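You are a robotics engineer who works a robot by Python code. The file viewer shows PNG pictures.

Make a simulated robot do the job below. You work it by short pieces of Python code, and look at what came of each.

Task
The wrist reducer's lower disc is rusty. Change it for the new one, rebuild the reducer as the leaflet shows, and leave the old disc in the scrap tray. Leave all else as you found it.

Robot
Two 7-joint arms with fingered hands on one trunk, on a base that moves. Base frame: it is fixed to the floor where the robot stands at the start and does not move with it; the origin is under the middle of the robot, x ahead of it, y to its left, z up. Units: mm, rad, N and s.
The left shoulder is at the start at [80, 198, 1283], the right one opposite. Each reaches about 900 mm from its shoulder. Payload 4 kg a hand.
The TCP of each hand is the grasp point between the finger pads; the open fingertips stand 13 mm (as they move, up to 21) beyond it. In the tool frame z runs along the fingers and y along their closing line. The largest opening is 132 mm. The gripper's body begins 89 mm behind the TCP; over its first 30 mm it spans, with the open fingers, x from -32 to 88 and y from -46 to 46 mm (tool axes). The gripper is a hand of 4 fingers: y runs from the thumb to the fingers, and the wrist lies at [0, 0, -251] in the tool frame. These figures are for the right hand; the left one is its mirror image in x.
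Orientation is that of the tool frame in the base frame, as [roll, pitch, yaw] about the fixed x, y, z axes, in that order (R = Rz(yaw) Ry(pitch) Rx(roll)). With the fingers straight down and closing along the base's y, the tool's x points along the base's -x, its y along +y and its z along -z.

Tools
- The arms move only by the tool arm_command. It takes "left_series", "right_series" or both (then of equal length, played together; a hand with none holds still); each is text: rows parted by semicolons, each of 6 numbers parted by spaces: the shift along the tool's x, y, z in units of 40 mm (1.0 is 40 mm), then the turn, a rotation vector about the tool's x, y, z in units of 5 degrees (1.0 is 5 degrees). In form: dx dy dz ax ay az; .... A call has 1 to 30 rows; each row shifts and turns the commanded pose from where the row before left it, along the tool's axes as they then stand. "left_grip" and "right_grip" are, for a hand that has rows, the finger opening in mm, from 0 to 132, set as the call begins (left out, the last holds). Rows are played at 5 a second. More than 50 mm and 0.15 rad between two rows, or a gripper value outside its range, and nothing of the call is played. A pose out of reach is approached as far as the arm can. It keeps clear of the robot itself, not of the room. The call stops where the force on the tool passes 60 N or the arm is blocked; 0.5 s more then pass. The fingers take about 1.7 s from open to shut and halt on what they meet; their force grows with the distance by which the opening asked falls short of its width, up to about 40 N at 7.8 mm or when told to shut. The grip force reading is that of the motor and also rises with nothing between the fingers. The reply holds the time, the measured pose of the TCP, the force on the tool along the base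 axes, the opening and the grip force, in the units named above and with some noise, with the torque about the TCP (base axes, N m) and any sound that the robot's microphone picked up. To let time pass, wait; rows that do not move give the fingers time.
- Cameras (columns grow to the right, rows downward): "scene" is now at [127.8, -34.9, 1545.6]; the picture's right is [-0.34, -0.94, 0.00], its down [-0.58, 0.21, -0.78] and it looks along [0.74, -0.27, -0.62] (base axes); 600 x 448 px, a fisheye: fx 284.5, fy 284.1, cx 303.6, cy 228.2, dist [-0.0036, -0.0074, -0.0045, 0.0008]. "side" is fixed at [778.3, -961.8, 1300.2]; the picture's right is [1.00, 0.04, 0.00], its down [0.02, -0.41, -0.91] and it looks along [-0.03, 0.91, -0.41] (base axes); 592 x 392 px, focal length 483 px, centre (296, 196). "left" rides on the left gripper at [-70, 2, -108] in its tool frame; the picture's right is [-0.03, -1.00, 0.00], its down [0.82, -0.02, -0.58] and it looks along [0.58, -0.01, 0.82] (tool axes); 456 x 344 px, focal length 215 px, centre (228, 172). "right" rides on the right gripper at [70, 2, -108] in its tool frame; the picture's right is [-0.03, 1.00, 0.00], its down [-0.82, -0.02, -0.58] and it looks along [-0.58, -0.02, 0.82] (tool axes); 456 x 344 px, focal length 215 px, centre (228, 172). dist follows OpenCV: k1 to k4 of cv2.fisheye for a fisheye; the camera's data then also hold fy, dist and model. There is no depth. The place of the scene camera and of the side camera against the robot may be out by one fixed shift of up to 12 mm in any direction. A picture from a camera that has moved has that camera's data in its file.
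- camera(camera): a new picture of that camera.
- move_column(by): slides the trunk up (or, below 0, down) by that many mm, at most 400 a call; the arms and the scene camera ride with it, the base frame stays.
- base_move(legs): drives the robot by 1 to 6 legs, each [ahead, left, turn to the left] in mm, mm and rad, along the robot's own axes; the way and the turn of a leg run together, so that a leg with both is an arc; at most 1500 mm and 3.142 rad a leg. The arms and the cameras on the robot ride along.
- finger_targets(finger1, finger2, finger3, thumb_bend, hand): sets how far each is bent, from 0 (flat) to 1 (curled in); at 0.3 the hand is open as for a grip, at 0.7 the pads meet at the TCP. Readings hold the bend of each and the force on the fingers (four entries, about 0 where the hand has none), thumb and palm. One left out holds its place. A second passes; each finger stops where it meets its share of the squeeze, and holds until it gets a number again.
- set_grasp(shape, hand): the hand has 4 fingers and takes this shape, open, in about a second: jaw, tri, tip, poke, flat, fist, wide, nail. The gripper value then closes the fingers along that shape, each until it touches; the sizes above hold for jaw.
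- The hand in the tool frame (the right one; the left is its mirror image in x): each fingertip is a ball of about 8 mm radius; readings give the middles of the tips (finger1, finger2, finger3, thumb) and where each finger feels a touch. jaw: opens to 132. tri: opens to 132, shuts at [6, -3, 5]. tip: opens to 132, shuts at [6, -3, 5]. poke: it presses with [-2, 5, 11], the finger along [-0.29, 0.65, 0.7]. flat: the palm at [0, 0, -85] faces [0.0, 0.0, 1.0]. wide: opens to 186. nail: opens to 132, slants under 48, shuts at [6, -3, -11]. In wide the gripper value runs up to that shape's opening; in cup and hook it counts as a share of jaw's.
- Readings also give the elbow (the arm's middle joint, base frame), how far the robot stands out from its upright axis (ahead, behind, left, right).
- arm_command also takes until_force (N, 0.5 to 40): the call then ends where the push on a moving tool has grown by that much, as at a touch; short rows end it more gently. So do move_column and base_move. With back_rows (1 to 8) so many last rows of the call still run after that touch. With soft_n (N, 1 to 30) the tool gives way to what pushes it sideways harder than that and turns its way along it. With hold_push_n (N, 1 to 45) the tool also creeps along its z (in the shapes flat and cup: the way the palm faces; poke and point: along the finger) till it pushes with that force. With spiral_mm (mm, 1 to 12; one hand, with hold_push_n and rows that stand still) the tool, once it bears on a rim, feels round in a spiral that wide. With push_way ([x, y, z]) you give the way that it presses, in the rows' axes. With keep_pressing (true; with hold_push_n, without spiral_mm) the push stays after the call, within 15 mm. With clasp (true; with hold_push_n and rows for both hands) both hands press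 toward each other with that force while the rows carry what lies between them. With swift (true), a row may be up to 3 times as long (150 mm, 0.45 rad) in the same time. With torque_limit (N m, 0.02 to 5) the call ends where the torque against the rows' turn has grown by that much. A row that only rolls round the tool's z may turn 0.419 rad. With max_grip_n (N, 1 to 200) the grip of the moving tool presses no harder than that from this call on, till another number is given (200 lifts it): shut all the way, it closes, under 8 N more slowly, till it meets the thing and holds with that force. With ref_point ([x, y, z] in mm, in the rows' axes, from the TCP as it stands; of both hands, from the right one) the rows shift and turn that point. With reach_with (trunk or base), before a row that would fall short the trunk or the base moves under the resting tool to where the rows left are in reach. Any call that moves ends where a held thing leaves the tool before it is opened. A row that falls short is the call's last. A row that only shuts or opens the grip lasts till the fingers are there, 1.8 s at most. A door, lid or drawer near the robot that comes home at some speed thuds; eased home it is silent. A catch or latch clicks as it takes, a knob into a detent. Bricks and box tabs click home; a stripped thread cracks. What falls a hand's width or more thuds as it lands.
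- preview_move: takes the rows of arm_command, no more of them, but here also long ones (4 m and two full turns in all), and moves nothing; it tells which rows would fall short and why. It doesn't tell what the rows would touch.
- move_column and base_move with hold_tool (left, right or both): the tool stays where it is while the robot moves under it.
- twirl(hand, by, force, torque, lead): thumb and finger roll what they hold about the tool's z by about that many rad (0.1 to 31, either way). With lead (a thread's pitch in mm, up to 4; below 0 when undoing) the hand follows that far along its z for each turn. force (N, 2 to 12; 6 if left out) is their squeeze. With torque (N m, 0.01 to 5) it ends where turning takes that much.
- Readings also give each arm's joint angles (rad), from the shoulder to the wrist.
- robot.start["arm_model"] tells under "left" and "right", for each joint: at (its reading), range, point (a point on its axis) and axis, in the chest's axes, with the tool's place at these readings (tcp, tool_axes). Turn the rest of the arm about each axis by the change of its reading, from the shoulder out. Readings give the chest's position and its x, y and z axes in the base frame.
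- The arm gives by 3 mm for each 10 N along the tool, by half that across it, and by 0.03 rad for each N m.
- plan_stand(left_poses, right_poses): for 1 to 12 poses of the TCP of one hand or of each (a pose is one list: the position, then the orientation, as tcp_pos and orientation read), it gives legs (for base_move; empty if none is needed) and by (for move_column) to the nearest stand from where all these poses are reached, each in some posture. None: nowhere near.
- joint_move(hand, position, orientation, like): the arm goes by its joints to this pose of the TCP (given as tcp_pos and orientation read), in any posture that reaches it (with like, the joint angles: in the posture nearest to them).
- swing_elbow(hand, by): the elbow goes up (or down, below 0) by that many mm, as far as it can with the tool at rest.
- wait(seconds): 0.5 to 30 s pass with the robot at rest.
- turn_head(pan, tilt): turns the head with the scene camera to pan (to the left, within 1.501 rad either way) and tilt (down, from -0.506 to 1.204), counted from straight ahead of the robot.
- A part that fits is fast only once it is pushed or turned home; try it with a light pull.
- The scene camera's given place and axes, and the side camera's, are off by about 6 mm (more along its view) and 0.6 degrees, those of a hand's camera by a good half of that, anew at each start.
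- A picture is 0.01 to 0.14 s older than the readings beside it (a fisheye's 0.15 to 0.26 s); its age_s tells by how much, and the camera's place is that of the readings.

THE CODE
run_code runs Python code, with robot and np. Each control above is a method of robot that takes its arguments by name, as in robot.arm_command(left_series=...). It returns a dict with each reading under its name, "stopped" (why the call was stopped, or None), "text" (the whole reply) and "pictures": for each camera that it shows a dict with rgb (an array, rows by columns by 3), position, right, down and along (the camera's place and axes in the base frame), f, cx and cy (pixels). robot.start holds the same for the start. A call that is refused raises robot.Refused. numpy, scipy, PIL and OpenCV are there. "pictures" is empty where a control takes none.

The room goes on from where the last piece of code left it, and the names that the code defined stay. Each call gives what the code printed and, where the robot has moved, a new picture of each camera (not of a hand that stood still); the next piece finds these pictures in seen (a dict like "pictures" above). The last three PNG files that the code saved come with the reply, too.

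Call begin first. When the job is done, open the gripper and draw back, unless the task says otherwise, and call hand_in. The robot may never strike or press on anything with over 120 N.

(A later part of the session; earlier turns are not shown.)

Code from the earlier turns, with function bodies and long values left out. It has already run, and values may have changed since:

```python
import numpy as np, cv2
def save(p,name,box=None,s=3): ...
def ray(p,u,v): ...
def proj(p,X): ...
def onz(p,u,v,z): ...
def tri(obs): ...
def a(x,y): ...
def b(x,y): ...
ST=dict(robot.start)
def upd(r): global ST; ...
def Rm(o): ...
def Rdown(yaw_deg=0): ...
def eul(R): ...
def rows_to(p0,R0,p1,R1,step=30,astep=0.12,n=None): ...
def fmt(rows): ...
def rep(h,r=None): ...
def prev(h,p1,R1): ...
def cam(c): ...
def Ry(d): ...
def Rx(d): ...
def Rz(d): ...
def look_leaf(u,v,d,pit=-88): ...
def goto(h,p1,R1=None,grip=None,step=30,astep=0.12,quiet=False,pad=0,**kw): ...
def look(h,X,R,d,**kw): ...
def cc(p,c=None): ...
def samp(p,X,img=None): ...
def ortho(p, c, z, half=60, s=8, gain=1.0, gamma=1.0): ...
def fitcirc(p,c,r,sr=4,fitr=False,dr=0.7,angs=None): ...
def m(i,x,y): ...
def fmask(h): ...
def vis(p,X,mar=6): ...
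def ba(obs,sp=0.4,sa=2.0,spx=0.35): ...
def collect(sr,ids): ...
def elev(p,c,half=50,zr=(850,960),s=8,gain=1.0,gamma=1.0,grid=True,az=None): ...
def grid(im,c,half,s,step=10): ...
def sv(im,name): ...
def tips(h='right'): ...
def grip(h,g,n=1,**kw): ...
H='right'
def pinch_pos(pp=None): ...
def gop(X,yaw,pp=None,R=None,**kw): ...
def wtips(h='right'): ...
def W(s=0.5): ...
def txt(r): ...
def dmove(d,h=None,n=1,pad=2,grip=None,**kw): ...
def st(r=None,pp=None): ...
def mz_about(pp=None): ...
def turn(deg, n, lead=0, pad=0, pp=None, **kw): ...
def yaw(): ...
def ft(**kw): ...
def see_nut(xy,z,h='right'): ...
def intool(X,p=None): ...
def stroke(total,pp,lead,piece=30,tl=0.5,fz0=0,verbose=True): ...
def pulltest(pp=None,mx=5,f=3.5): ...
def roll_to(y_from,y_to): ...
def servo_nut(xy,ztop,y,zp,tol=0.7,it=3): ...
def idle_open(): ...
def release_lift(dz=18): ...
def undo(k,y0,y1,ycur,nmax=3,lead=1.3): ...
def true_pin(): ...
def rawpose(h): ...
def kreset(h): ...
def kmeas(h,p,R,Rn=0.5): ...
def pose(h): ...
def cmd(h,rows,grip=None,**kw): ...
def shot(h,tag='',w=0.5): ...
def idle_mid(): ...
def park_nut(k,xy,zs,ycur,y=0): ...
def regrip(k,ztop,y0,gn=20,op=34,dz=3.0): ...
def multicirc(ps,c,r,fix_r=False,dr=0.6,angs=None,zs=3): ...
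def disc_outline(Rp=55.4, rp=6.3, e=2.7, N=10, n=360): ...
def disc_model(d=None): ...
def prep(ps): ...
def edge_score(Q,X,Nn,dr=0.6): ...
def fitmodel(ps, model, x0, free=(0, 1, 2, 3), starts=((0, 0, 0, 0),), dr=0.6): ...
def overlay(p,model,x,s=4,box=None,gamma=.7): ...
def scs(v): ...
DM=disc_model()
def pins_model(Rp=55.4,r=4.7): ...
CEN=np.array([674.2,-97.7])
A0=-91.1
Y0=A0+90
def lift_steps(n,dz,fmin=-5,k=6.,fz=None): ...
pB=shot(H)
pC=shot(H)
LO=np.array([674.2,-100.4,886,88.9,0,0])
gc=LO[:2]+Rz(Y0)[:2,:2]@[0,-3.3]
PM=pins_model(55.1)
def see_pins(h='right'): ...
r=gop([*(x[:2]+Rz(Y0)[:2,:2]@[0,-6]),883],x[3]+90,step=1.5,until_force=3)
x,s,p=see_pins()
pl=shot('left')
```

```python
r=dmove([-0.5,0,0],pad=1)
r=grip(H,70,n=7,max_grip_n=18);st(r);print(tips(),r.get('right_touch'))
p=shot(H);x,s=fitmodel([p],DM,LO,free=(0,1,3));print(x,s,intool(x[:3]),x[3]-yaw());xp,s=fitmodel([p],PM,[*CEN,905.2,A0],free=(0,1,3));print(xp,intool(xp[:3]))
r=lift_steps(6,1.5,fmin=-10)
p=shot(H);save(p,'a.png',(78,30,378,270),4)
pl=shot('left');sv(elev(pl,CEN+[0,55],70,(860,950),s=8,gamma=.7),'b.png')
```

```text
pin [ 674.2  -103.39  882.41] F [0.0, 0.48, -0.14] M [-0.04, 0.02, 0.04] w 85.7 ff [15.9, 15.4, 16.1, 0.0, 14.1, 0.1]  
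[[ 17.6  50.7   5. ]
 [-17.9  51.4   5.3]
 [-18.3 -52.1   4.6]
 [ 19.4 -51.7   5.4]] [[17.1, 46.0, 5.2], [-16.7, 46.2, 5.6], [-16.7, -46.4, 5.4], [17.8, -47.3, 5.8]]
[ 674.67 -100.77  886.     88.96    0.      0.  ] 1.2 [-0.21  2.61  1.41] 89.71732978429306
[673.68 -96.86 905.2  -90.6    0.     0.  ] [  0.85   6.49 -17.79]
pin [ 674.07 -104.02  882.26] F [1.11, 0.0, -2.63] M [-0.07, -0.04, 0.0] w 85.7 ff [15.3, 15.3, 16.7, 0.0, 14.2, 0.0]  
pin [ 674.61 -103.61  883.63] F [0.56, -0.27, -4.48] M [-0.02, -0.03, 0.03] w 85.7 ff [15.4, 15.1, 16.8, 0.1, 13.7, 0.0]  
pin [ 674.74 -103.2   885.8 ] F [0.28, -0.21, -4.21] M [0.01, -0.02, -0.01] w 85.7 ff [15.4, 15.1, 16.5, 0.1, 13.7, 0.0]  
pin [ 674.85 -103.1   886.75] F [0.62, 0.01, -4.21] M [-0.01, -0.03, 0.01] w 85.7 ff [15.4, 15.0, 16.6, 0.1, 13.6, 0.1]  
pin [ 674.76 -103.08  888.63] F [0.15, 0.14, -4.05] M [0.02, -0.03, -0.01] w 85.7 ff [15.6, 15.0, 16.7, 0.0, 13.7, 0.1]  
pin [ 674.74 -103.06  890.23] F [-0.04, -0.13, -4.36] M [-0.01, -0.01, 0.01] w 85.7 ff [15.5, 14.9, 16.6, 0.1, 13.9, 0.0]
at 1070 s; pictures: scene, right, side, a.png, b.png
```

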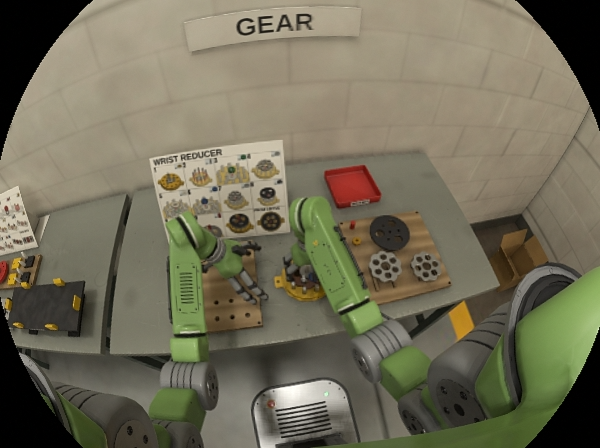

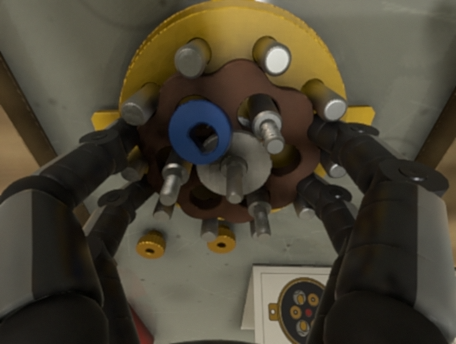

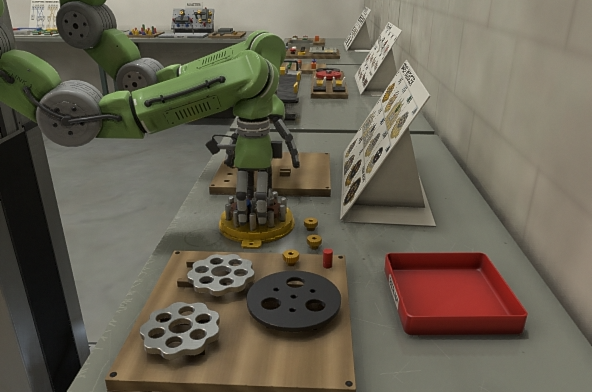

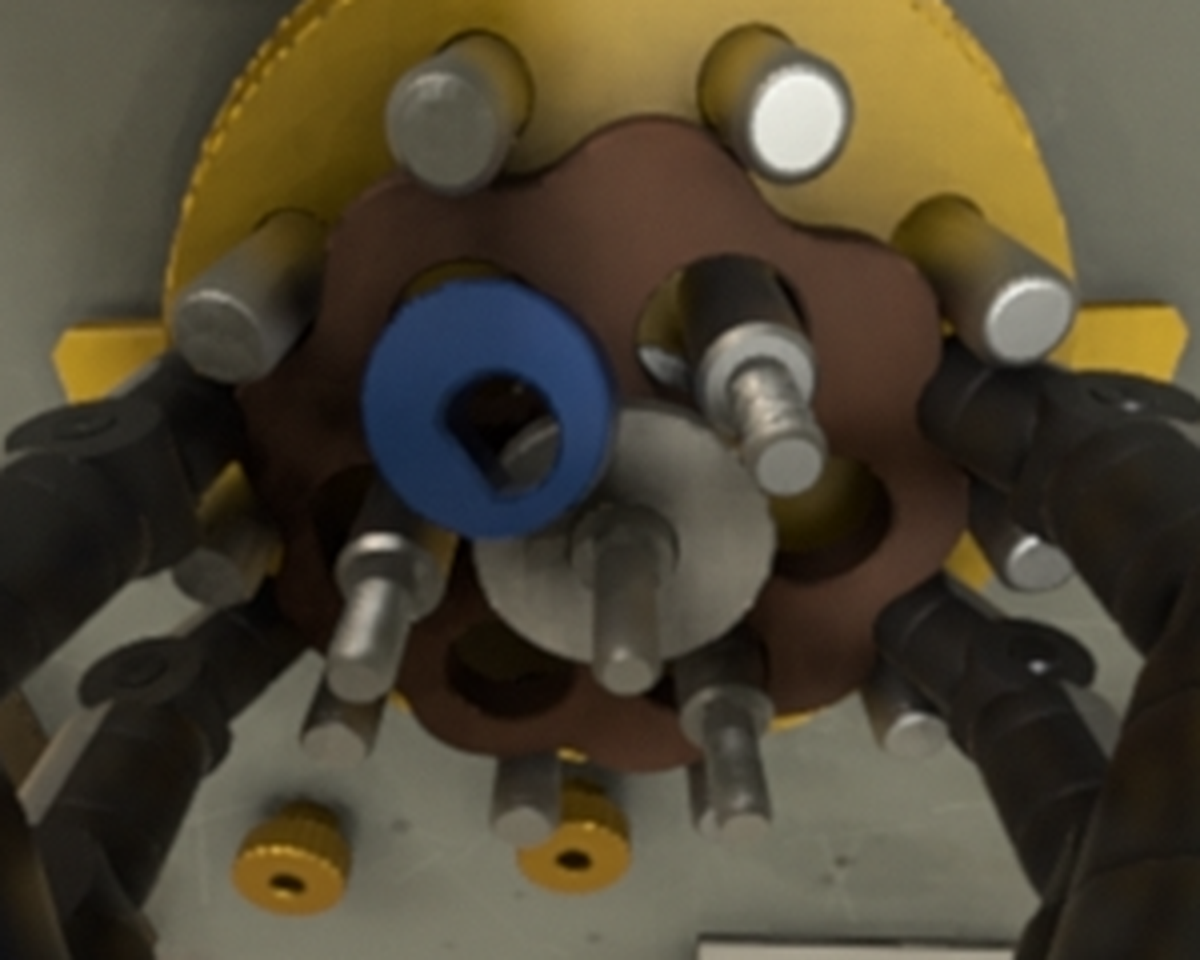

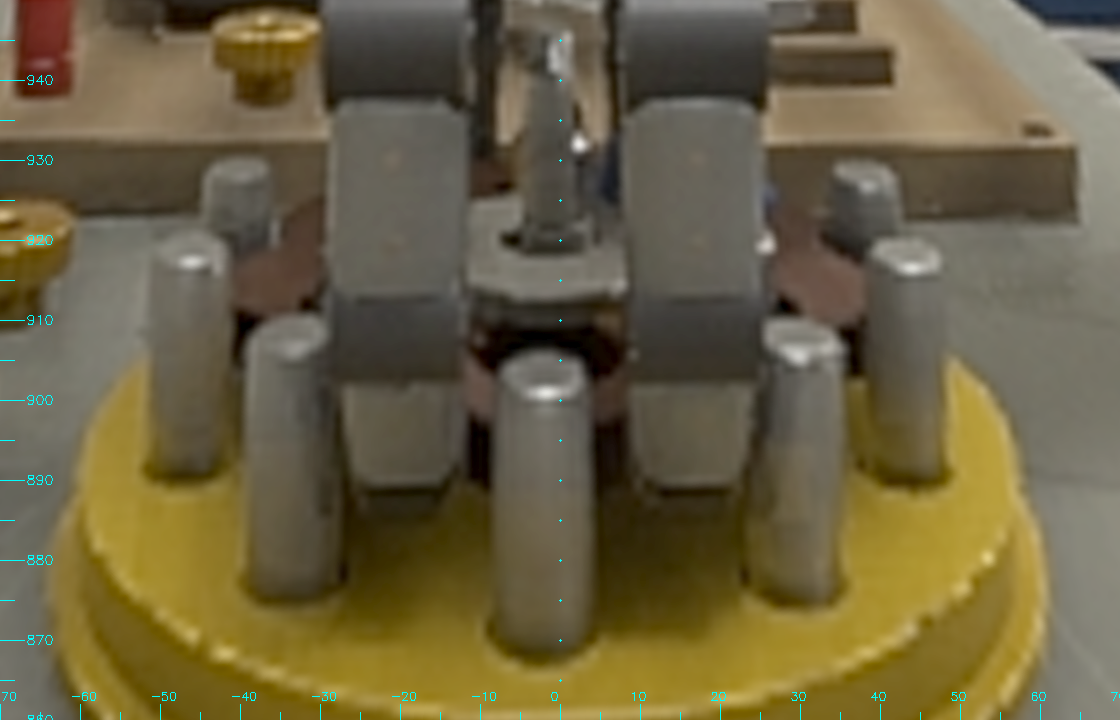

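```python
r=lift_steps(8,3,fmin=-9)
p=shot(H);xp,s=fitmodel([p],PM,[*CEN,905.2,A0],free=(0,1,3));save(p,'c.png',(78,30,378,270),4)
r=dmove([0,0,30],n=15,pad=1,until_force=4);st(r)
p=shot(H);save(p,'a.png',(78,30,378,270),4)
pl=shot('left');sv(elev(pl,CEN,80,(850,980),s=8,gamma=.7),'b.png')
```

```text
pin [ 674.58 -103.19  893.36] F [0.13, 0.24, -4.11] M [0.0, -0.02, -0.03] w 85.7 ff [15.6, 14.8, 16.7, 0.0, 13.5, 0.1]  
pin [ 674.62 -103.1   896.2 ] F [-0.19, -0.24, -4.13] M [0.01, 0.0, 0.0] w 85.7 ff [15.5, 15.0, 16.8, 0.0, 13.5, 0.0]  
pin [ 674.63 -103.09  899.35] F [0.19, 0.16, -4.67] M [-0.01, -0.01, -0.02] w 85.7 ff [15.4, 15.0, 16.8, 0.0, 13.4, 0.1]  
pin [ 674.57 -103.    902.21] F [-0.31, 0.32, -4.24] M [0.02, -0.02, 0.0] w 85.7 ff [15.5, 15.0, 16.8, 0.0, 13.4, 0.0]  
pin [ 674.56 -102.86  905.16] F [-0.05, 0.66, -4.67] M [-0.01, -0.01, 0.01] w 85.7 ff [15.5, 15.1, 16.8, 0.1, 13.4, 0.1]  
pin [ 674.53 -102.88  908.09] F [0.03, -0.25, -4.46] M [-0.02, 0.02, 0.02] w 85.7 ff [15.5, 15.0, 16.7, 0.0, 13.4, 0.0]  
pin [ 674.68 -102.87  911.36] F [-0.08, -0.24, -4.14] M [-0.03, -0.02, -0.01] w 85.7 ff [15.5, 15.0, 16.7, 0.1, 13.4, 0.1]  
pin [ 674.63 -102.84  914.33] F [-0.16, 0.28, -4.3] M [0.01, -0.02, 0.0] w 85.7 ff [15.5, 15.0, 16.8, 0.0, 13.4, 0.0]  
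pin [ 674.96 -103.12  944.34] F [0.5, -0.3, -4.1] M [-0.01, -0.07, -0.01] w 85.7 ff [15.4, 15.0, 16.7, 0.0, 13.3, 0.1]
at 1082 s; pictures: scene, right, side, c.png, a.png, b.png
```

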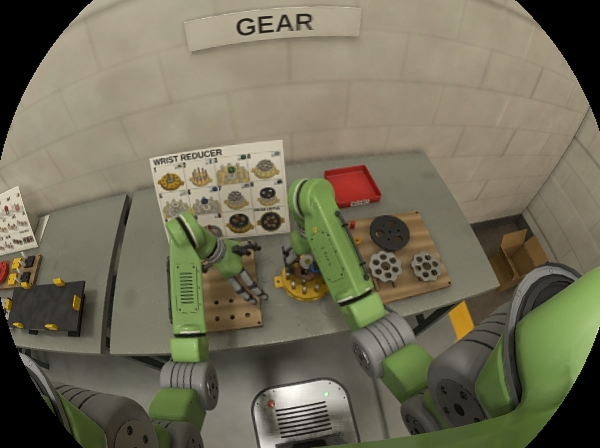

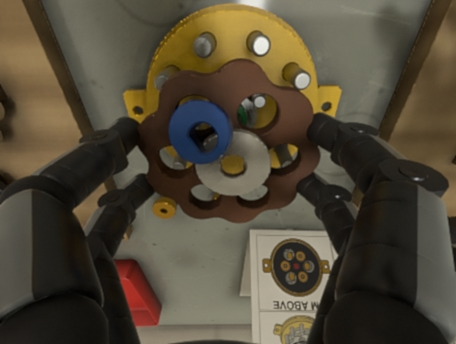

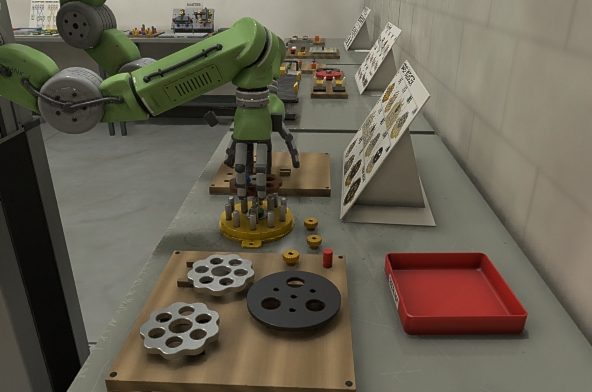

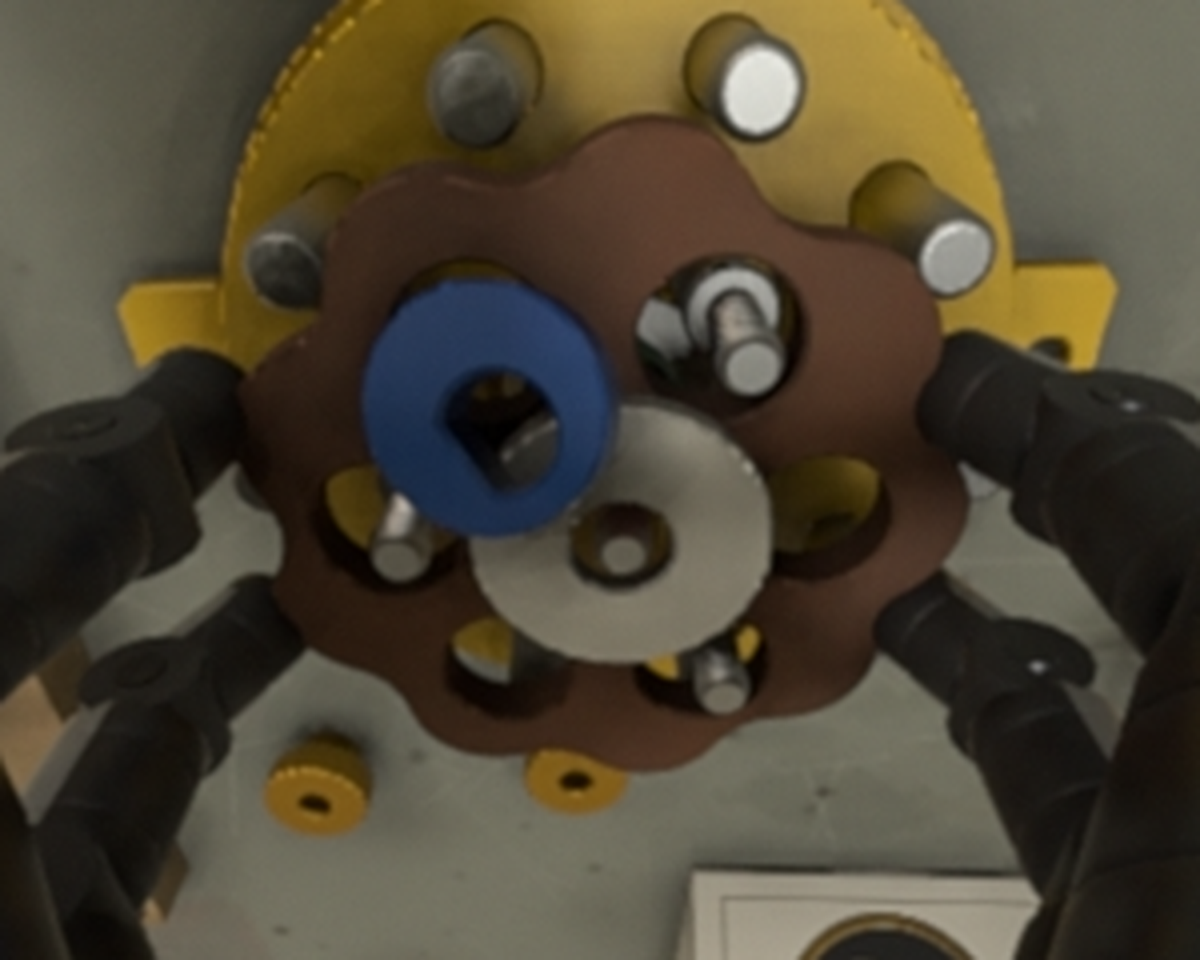

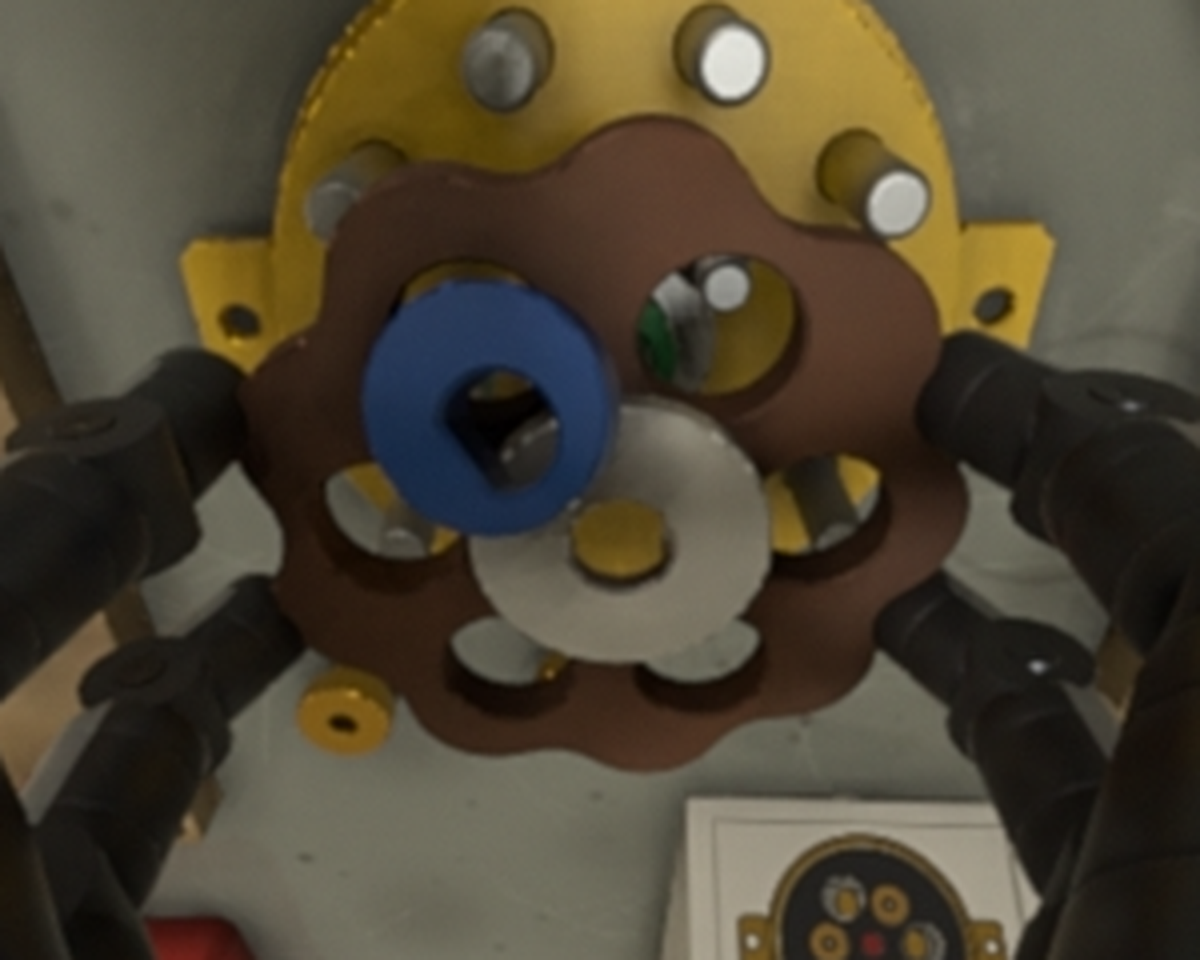

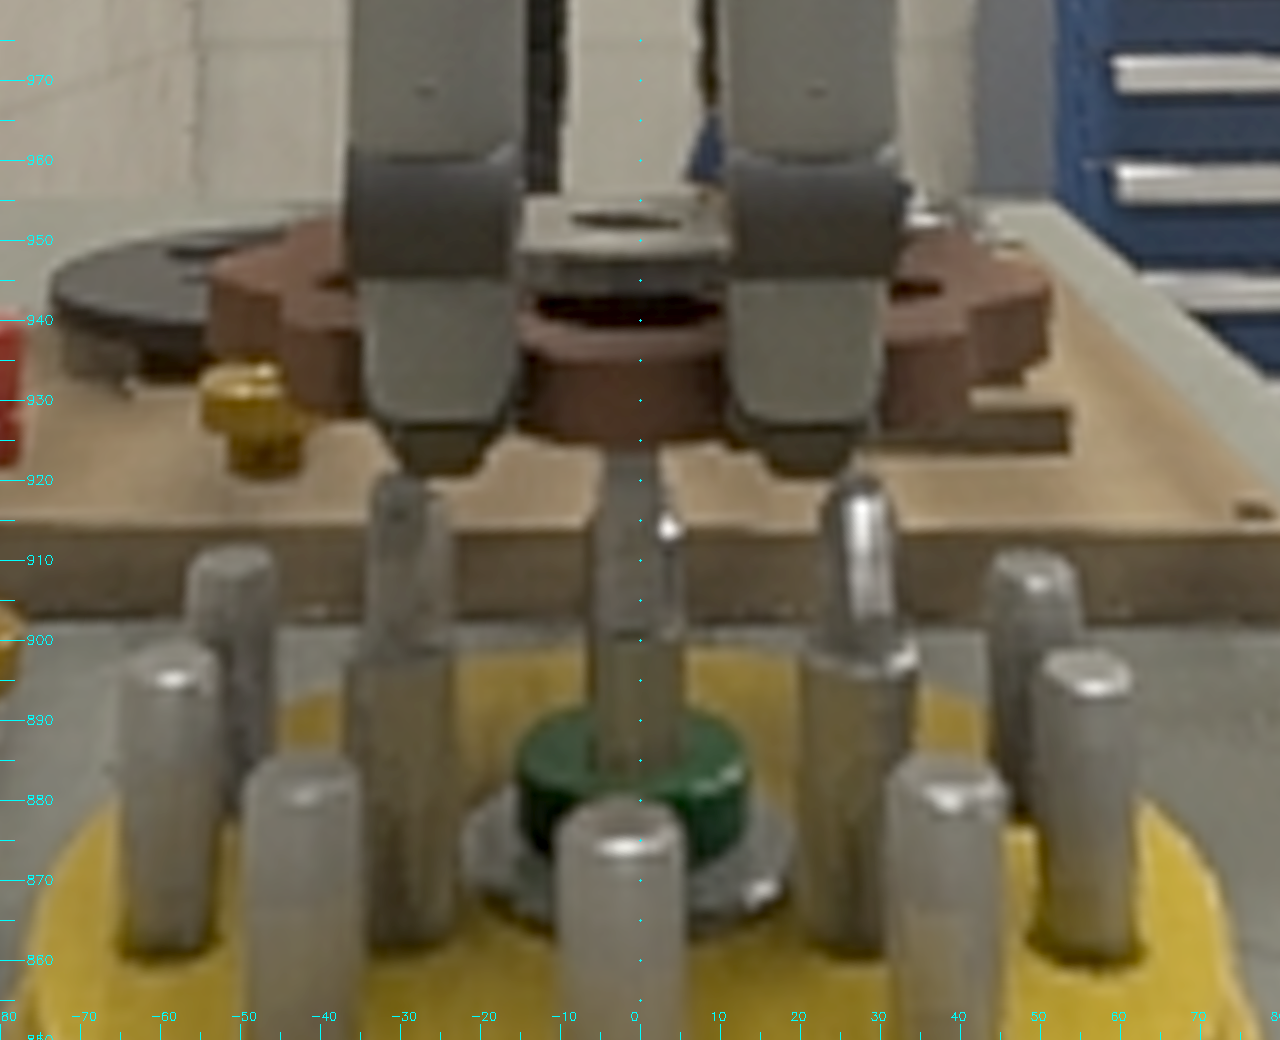

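```python
goto('left',[674,150,1000],Rz(90)@Ry(10)@Rdown(),quiet=True)
goto('left',[640,400,1000],Rz(110)@Rdown())
prev(H,[635,145,950],Rdown(Y0))
r=dmove([0,0,5],n=2,pad=0)
r=gop([635,145,949],Y0,step=7);st(r)
r=gop([635,145,888],Y0,step=5,pad=2);st(r)
p=shot(H)
```

```text
left p [ 641.2   398.86 1000.57] eul [179.91  -0.4  -70.24] F [0.6, -0.6, 0.1] M [-0.03, -0.02, -0.02] w 131.7 gf 0.0 stop None t 1086.2
every row is in reach
right fingertips at the last pose, as now bent (base frame): [[618.0, 197.0, 946.0], [654.0, 196.0, 946.0], [652.0, 93.0, 946.0], [615.0, 95.0, 945.0]]
right p [636.   146.21 954.04] eul [179.79  -0.17 178.88] F [0.0, -0.3, -5.0] M [0.0, 0.0, 0.0] w 85.0 gf 18.1 stop None t 1095.3
pin [635.99 146.21 949.04] F [0.0, -0.3, -5.0] M [0.0, 0.0, 0.0] w 85.0 ff [16.2, 16.0, 17.4, 0.0, 14.0, 0.1]  
right p [635.23 144.77 893.59] eul [-179.97    0.17  178.93] F [-0.1, -0.3, -4.4] M [-0.02, -0.01, 0.01] w 85.0 gf 17.8 stop None t 1098.4
pin [635.23 144.77 888.59] F [-0.28, -0.24, -5.02] M [-0.02, -0.01, 0.01] w 85.0 ff [16.2, 16.0, 17.5, 0.1, 14.1, 0.0]
at 1099 s; pictures: scene, right, left, side
```

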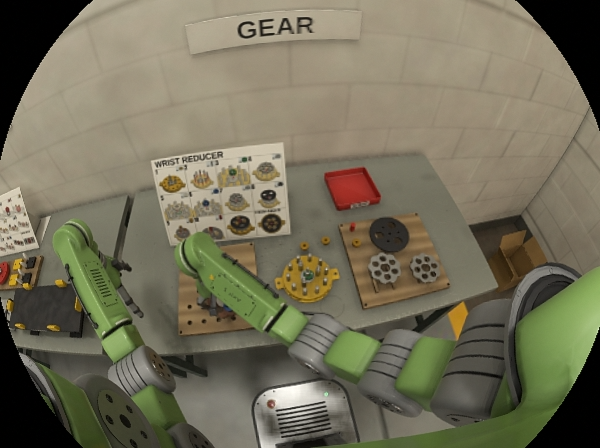

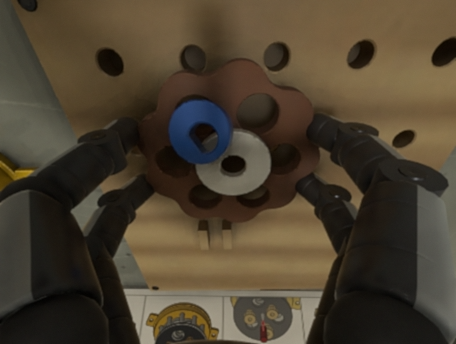

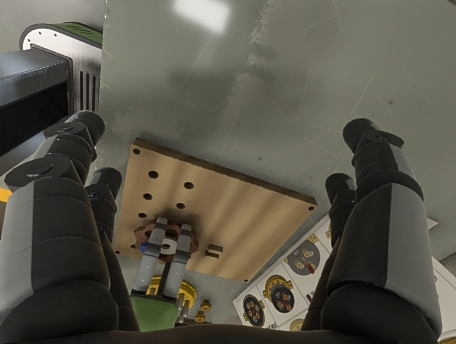

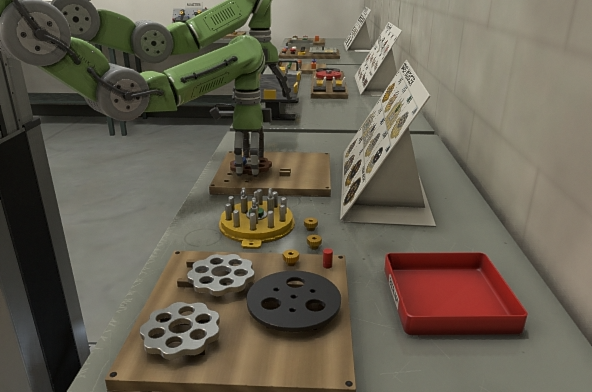

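```python
def upd(r):
    for k,v in r.items():
        if k!='pictures': ST[k]=v
    for l in r.get('text','').split('\n'):
        if l.startswith('heard'): print('   >>>',l,'t',r.get('time'))
    return r
r=gop([635,145,872],Y0,step=1,until_force=5,quiet=True);assert r['stopped'];r=W();st(r);print(r.get('right_touch'))
r=grip(H,102,n=8);st(r);assert max(ST['right_finger forces'])<0.8
r=dmove([0,0,30],n=5,pad=0);p1=shot(H)
OLD,s=fitmodel([p1],DM,[635,148,881,89],free=(0,1,2,3));print(OLD,s)
gop([630,135,925],45,quiet=True);p2=shot(H)
gop([630,135,925],-30,quiet=True);p3=shot(H)
gop([650,100,970],0,quiet=True);gop([*CEN,950],0,quiet=True);p4=shot(H)
sv(np.hstack([grid(ortho(p,OLD[:2],890,55,6,gamma=.7),0,55,6) for p in(p1,p2)]),'a.png')
sv(grid(ortho(p4,CEN,886,70,7,gamma=.7),0,70,7),'b.png')
```

```text
right p [634.5 144.6 884.5] eul [179.97   0.17 178.93] F [-0.7, 0.1, -3.5] M [0.02, -0.01, 0.02] w 85.0 gf 17.5 stop stopped in row 15 (right hand): the force on the tool changed by as much as was asked; the commanded pose now lies on the row's line, as far along as the tool got t 1102.3
pin [634.52 144.6  879.5 ] F [-0.06, 0.1, -2.91] M [0.07, -0.02, 0.01] w 85.1 ff [16.7, 16.2, 17.1, 0.0, 14.2, 0.0]  
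[[16.6, 45.9, 5.7], [-17.3, 45.7, 5.8], [-17.7, -46.8, 5.1], [18.0, -47.0, 5.5]]
pin [634.46 144.8  879.35] F [-0.08, -0.07, -0.51] M [-0.02, -0.01, 0.03] w 101.9 ff [0.0, 0.1, 0.0, 0.1, 0.0, 0.1]  
[633.32 146.38 882.05  89.01   0.     0.  ] 1.13
at 1117 s; pictures: scene, right, side, a.png, b.png
```

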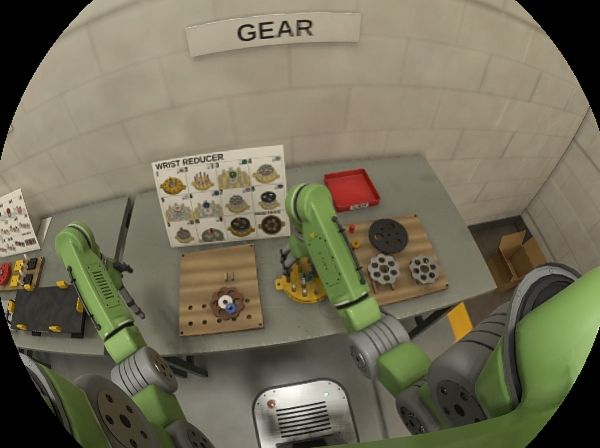

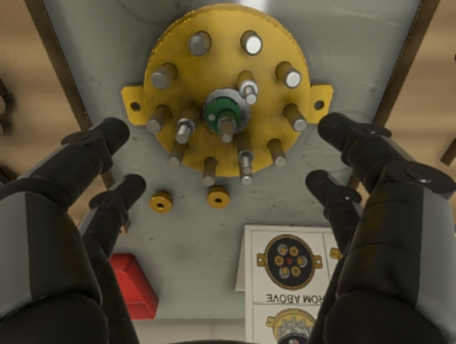

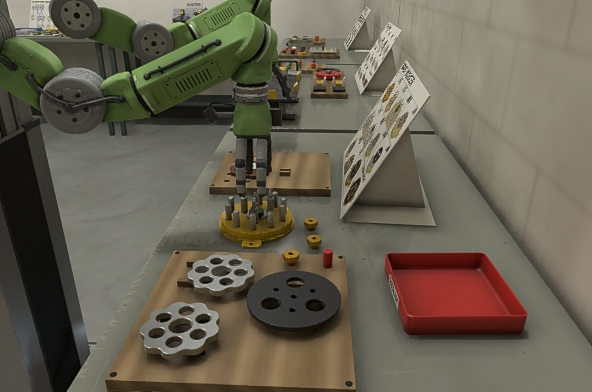

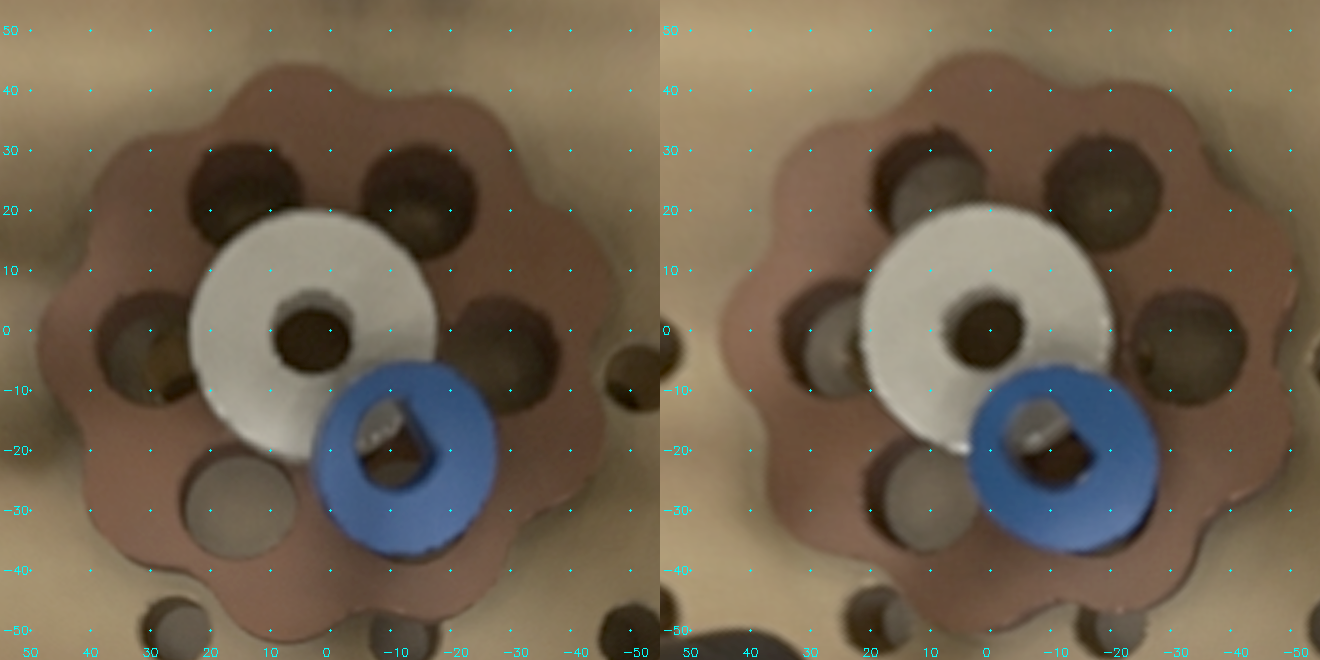

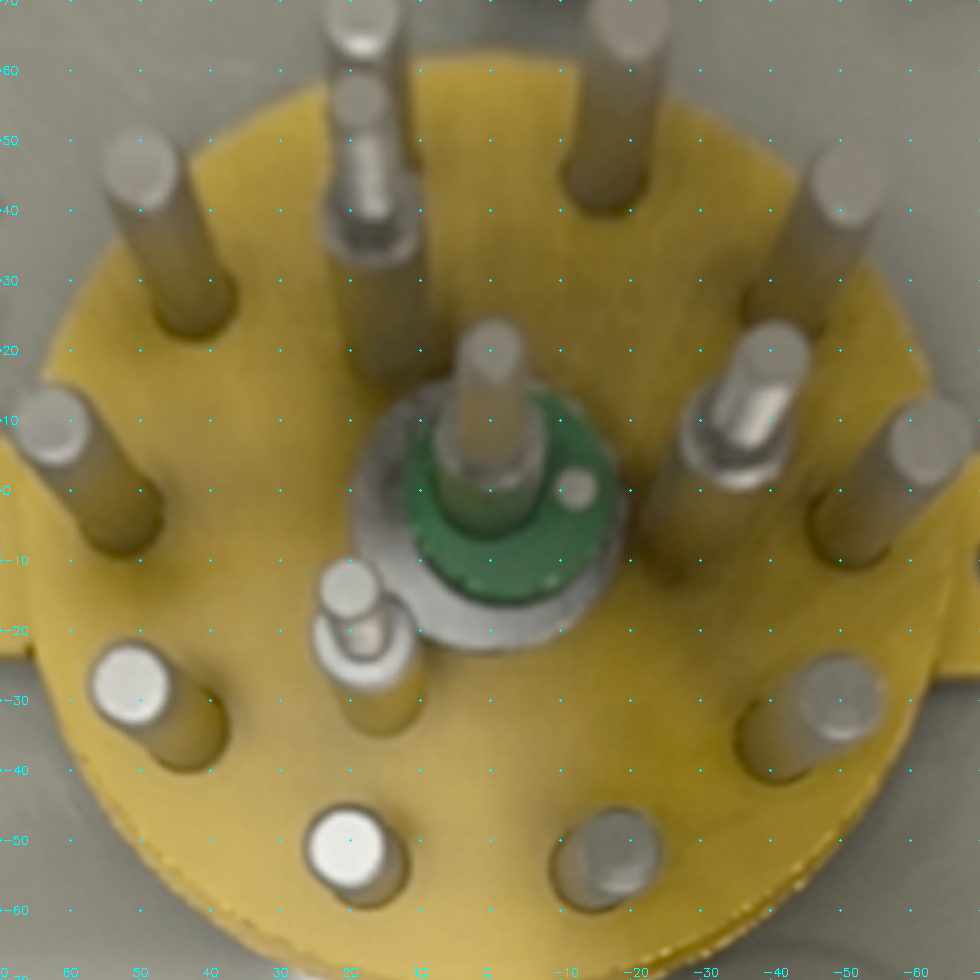

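```python
goto('left',[674,150,1000],Rz(90)@Ry(10)@Rdown(),quiet=True)
gop([644,-329,960],0,quiet=True);roll_to(0,143.9)
def disc_grasp_pt(x,side=1):
    # lobe direction x[3]; grip centre lies 3.3 mm opposite to the lobe
    return x[:2]-3.3*np.array([np.cos(np.radians(x[3])),np.sin(np.radians(x[3]))])
NDx=np.array([643.9,-328.8,892.8,233.9,0,0])
gop([*disc_grasp_pt(NDx),925],143.9,quiet=True,pad=1)
p=shot(H);x,s=fitmodel([p],DM,NDx,free=(0,1,3));print(x,s,pinch_pos())
gop([*disc_grasp_pt(x),906],x[3]-90,quiet=True,pad=1)
p=shot(H);x,s=fitmodel([p],DM,NDx,free=(0,1,3));print(x,s,intool(x[:3]),x[3]-yaw(),fitmodel([p],DM,NDx,free=(0,1,2,3,4,5)))
r=gop([*disc_grasp_pt(x),889.3],x[3]-90,step=1.5,until_force=2);st(r)
p=shot(H);x,s=fitmodel([p],DM,NDx,free=(0,1,3));print(x,s,intool(x[:3]),x[3]-yaw())
save(p,'a.png',(78,30,378,270),4)
```

```text
[ 643.88 -330.17  892.8   234.16    0.      0.  ] 1.73 [ 646.48 -325.74  924.86]
[ 643.89 -329.51  892.8   234.05    0.      0.  ] 1.74 [ 0.23  3.23 18.37] 89.88462492667665 (array([ 643.93, -329.62,  893.  ,  233.98,    0.44,   -0.29]), np.float64(1.75))
right p [ 645.6  -327.14  894.55] eul [-179.97    0.06  -35.81] F [0.0, -0.7, 0.5] M [-0.02, 0.01, 0.01] w 101.9 gf 0.0 stop None t 1129.7
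pin [ 645.6  -327.13  889.55] F [0.0, -0.7, 0.5] M [-0.02, 0.01, 0.01] w 101.9 ff [0.1, 0.1, 0.0, 0.0, 0.0, 0.0]  
[ 644.91 -329.46  892.8   233.88    0.      0.  ] 1.69 [0.78 2.29 1.84] 89.78872225820027
at 1130 s; pictures: scene, right, left, side, a.png
```

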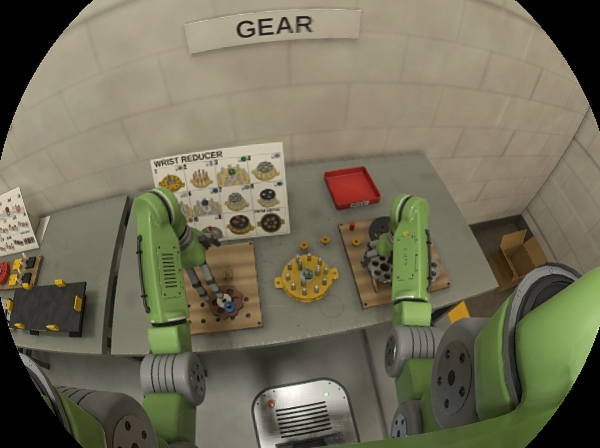

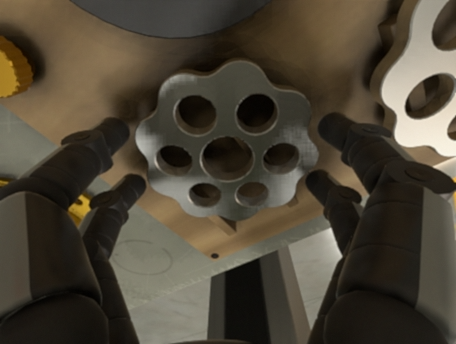

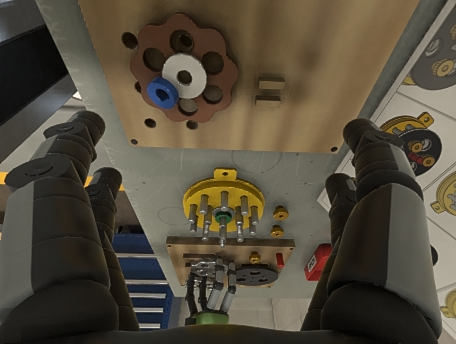

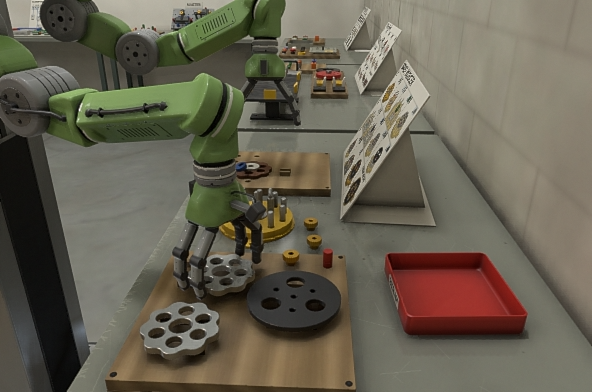

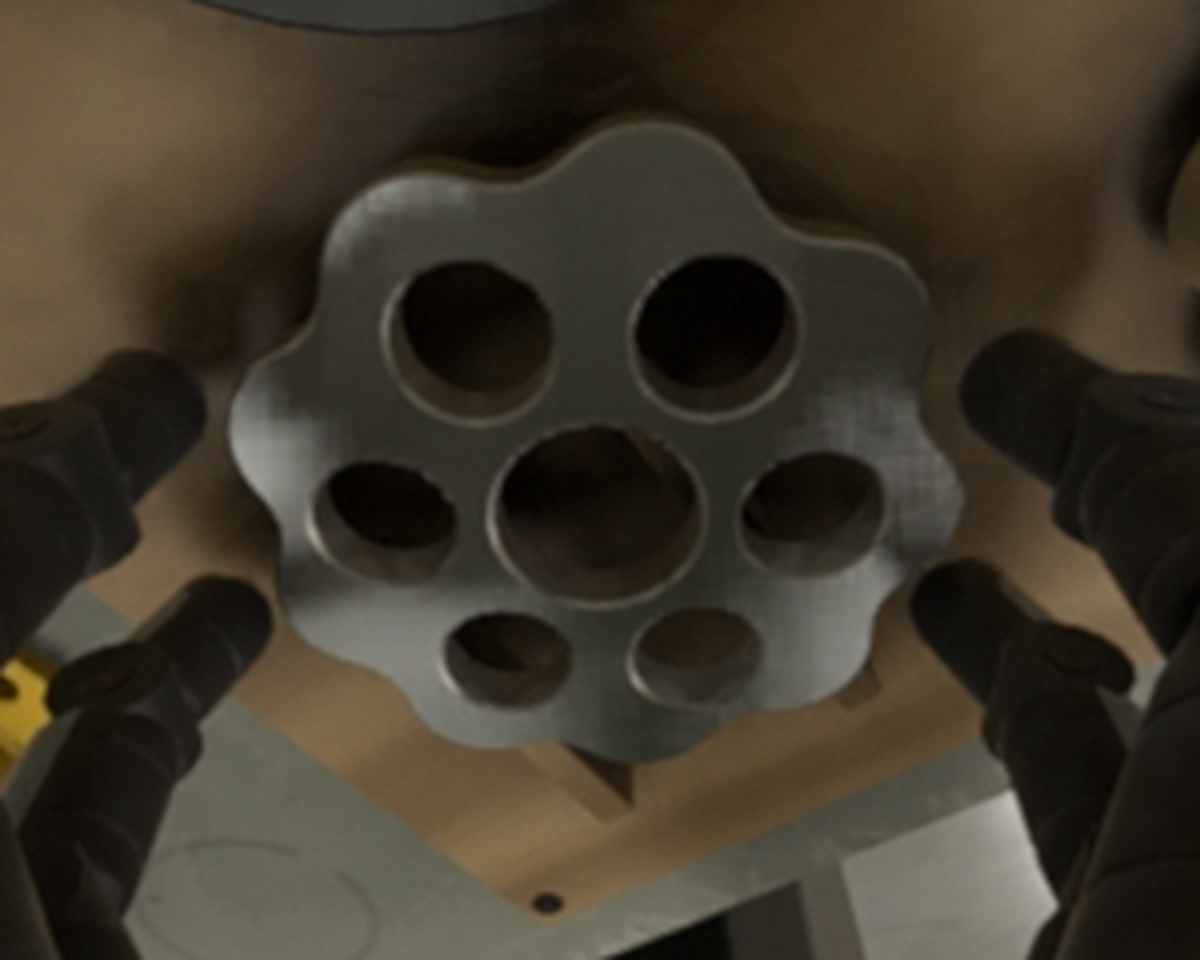

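```python
R=pose(H)[1];r=dmove(R@np.array([0.8,-0.7,0]),pad=2)
p=shot(H);x,s=fitmodel([p],DM,NDx,free=(0,1,3));print(x,s,intool(x[:3]),x[3]-yaw())
r=grip(H,70,n=8,max_grip_n=18);st(r);print(tips(),r.get('right_touch'))
r=dmove([0,0,10],n=5,pad=2);st(r)
r=dmove([0,0,50],n=5,pad=1);st(r)
def held(model,c_t,ang_off,free=(0,1,2,3,4,5),p=None):
    p=p or shot(H);t,R=p['tcp'],p['R'];X=t+R@np.array(c_t,float)
    x,s=fitmodel([p],model,[*X,yaw()+ang_off],free=free,starts=((0,0,0,0),(0.7,0,0.7,0),(-0.7,0,-0.7,0)))
    return intool(x[:3],p),(x[3]-yaw()+180)%360-180,x[4:],s,x,p
h_=held(DM,[0,2.8,1.7],90);print(h_[:4])
roll_to(143.9,Y0);gop([674.2,-103.3,950],Y0,quiet=True,step=20,pad=2)
goto('left',[674,45,935],Rz(90)@Ry(28)@Rdown(),quiet=True)
h_=held(DM,[0,2.8,1.7],90);print(h_[:4]);sv(overlay(h_[5],DM,h_[4],5),'a.png')
```

```text
[ 645.08 -329.15  892.8   233.96    0.      0.  ] 1.73 [-0.15  2.61  2.03] 89.8344543803565
pin [ 646.74 -327.12  889.83] F [-0.7, -0.18, 0.02] M [0.0, -0.03, 0.03] w 86.2 ff [15.7, 14.7, 16.7, 0.0, 12.8, 0.1]  
[[ 18.   50.8   5.2]
 [-17.6  49.7   5.6]
 [-19.  -52.2   4.9]
 [ 19.3 -50.8   5.9]] [[17.9, 45.9, 6.1], [-16.8, 46.0, 7.0], [-16.9, -46.0, 4.7], [16.6, -47.0, 5.8]]
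pin [ 645.9  -327.64  900.21] F [-0.24, -0.23, -3.11] M [0.02, 0.01, 0.0] w 86.4 ff [15.2, 15.3, 17.1, 0.1, 13.5, 0.1]  
pin [ 646.6  -327.72  950.46] F [-0.7, 0.2, -3.9] M [0.01, 0.0, -0.01] w 85.8 ff [15.7, 15.3, 17.7, 0.0, 13.0, 0.0]  
(array([-0.12,  2.61,  3.67]), np.float64(90.11172663366733), array([0.72, 0.29]), np.float64(1.38))
(array([-0.43,  2.3 ,  4.46]), np.float64(90.30129928798874), array([-0.16, -0.92]), np.float64(1.55))
at 1145 s; pictures: scene, right, left, side, a.png
```

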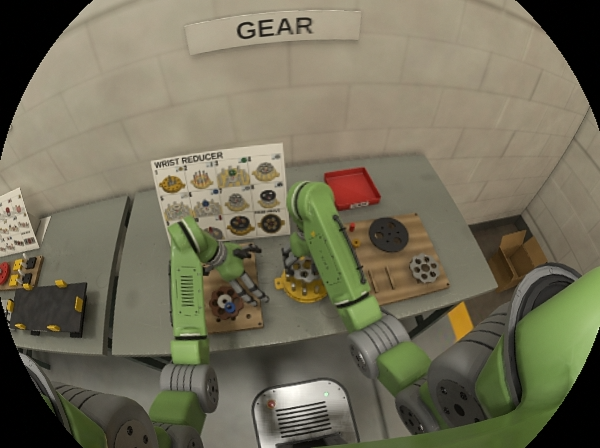

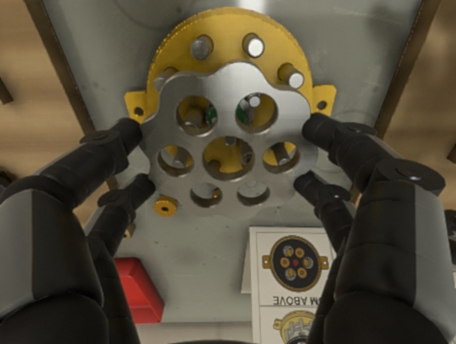

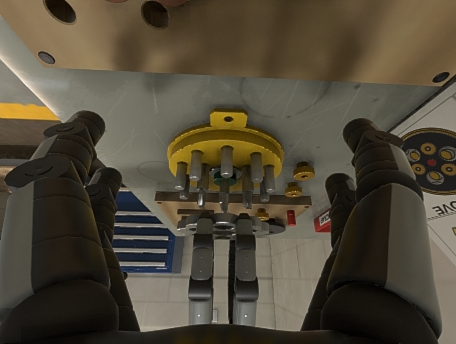

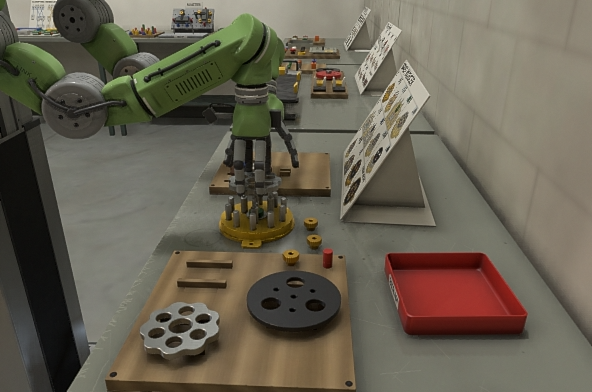

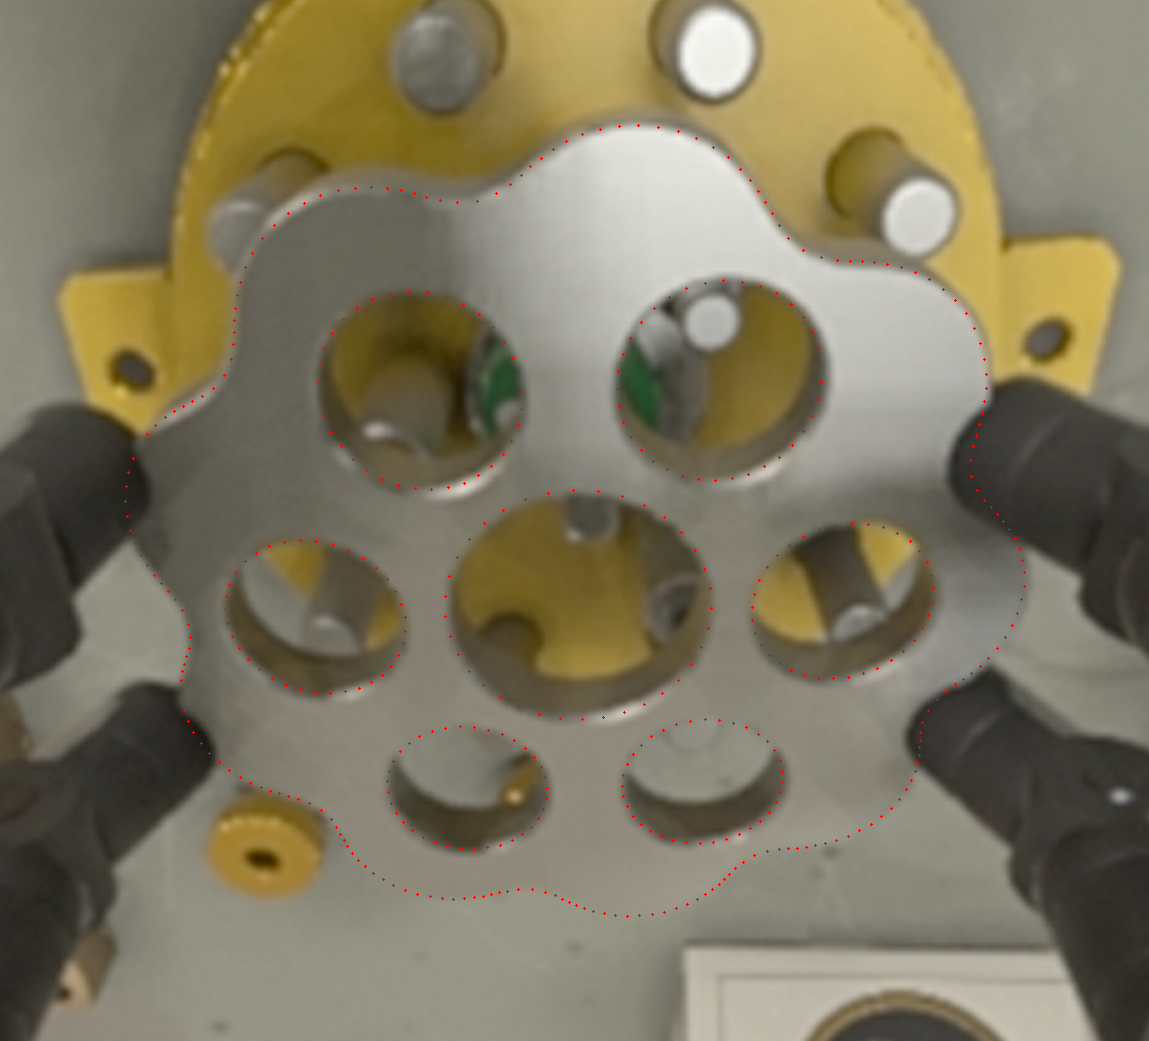

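```python
pl=shot('left');sv(elev(pl,CEN+[0,45],70,(900,990),s=8,gamma=.7),'b.png')
for i in range(3):
    r=W(1.5);h_=held(DM,h_[0],90);print(h_[:4],r.get('right_touch'),ST['right_finger forces'])
print(pinch_pos())
```

```text
(array([-0.46,  2.28,  4.53]), np.float64(90.3234989467262), array([-0.16, -0.92]), np.float64(1.56)) [[17.9, 44.6, 5.8], [-17.8, 46.6, 6.0], [-16.7, -46.4, 5.2], [17.1, -47.2, 5.3]] [15.2, 15.3, 17.8, 0.1, 13.2, 0.0]
(array([-0.44,  2.28,  4.52]), np.float64(90.30558632410339), array([-0.22, -0.96]), np.float64(1.56)) [[18.2, 45.1, 6.3], [-17.6, 45.6, 5.8], [-16.7, -47.6, 4.6], [16.5, -47.8, 5.5]] [15.2, 15.5, 17.9, 0.0, 13.4, 0.0]
(array([-0.43,  2.27,  4.53]), np.float64(90.29728280629143), array([-0.21, -0.98]), np.float64(1.56)) [[18.2, 45.4, 5.4], [-18.2, 45.9, 5.7], [-16.5, -47.0, 5.1], [17.0, -47.1, 5.0]] [15.1, 15.6, 17.8, 0.0, 13.3, 0.1]
[ 672.91 -101.5   950.21]
at 1152 s; pictures: scene, side, b.png
```

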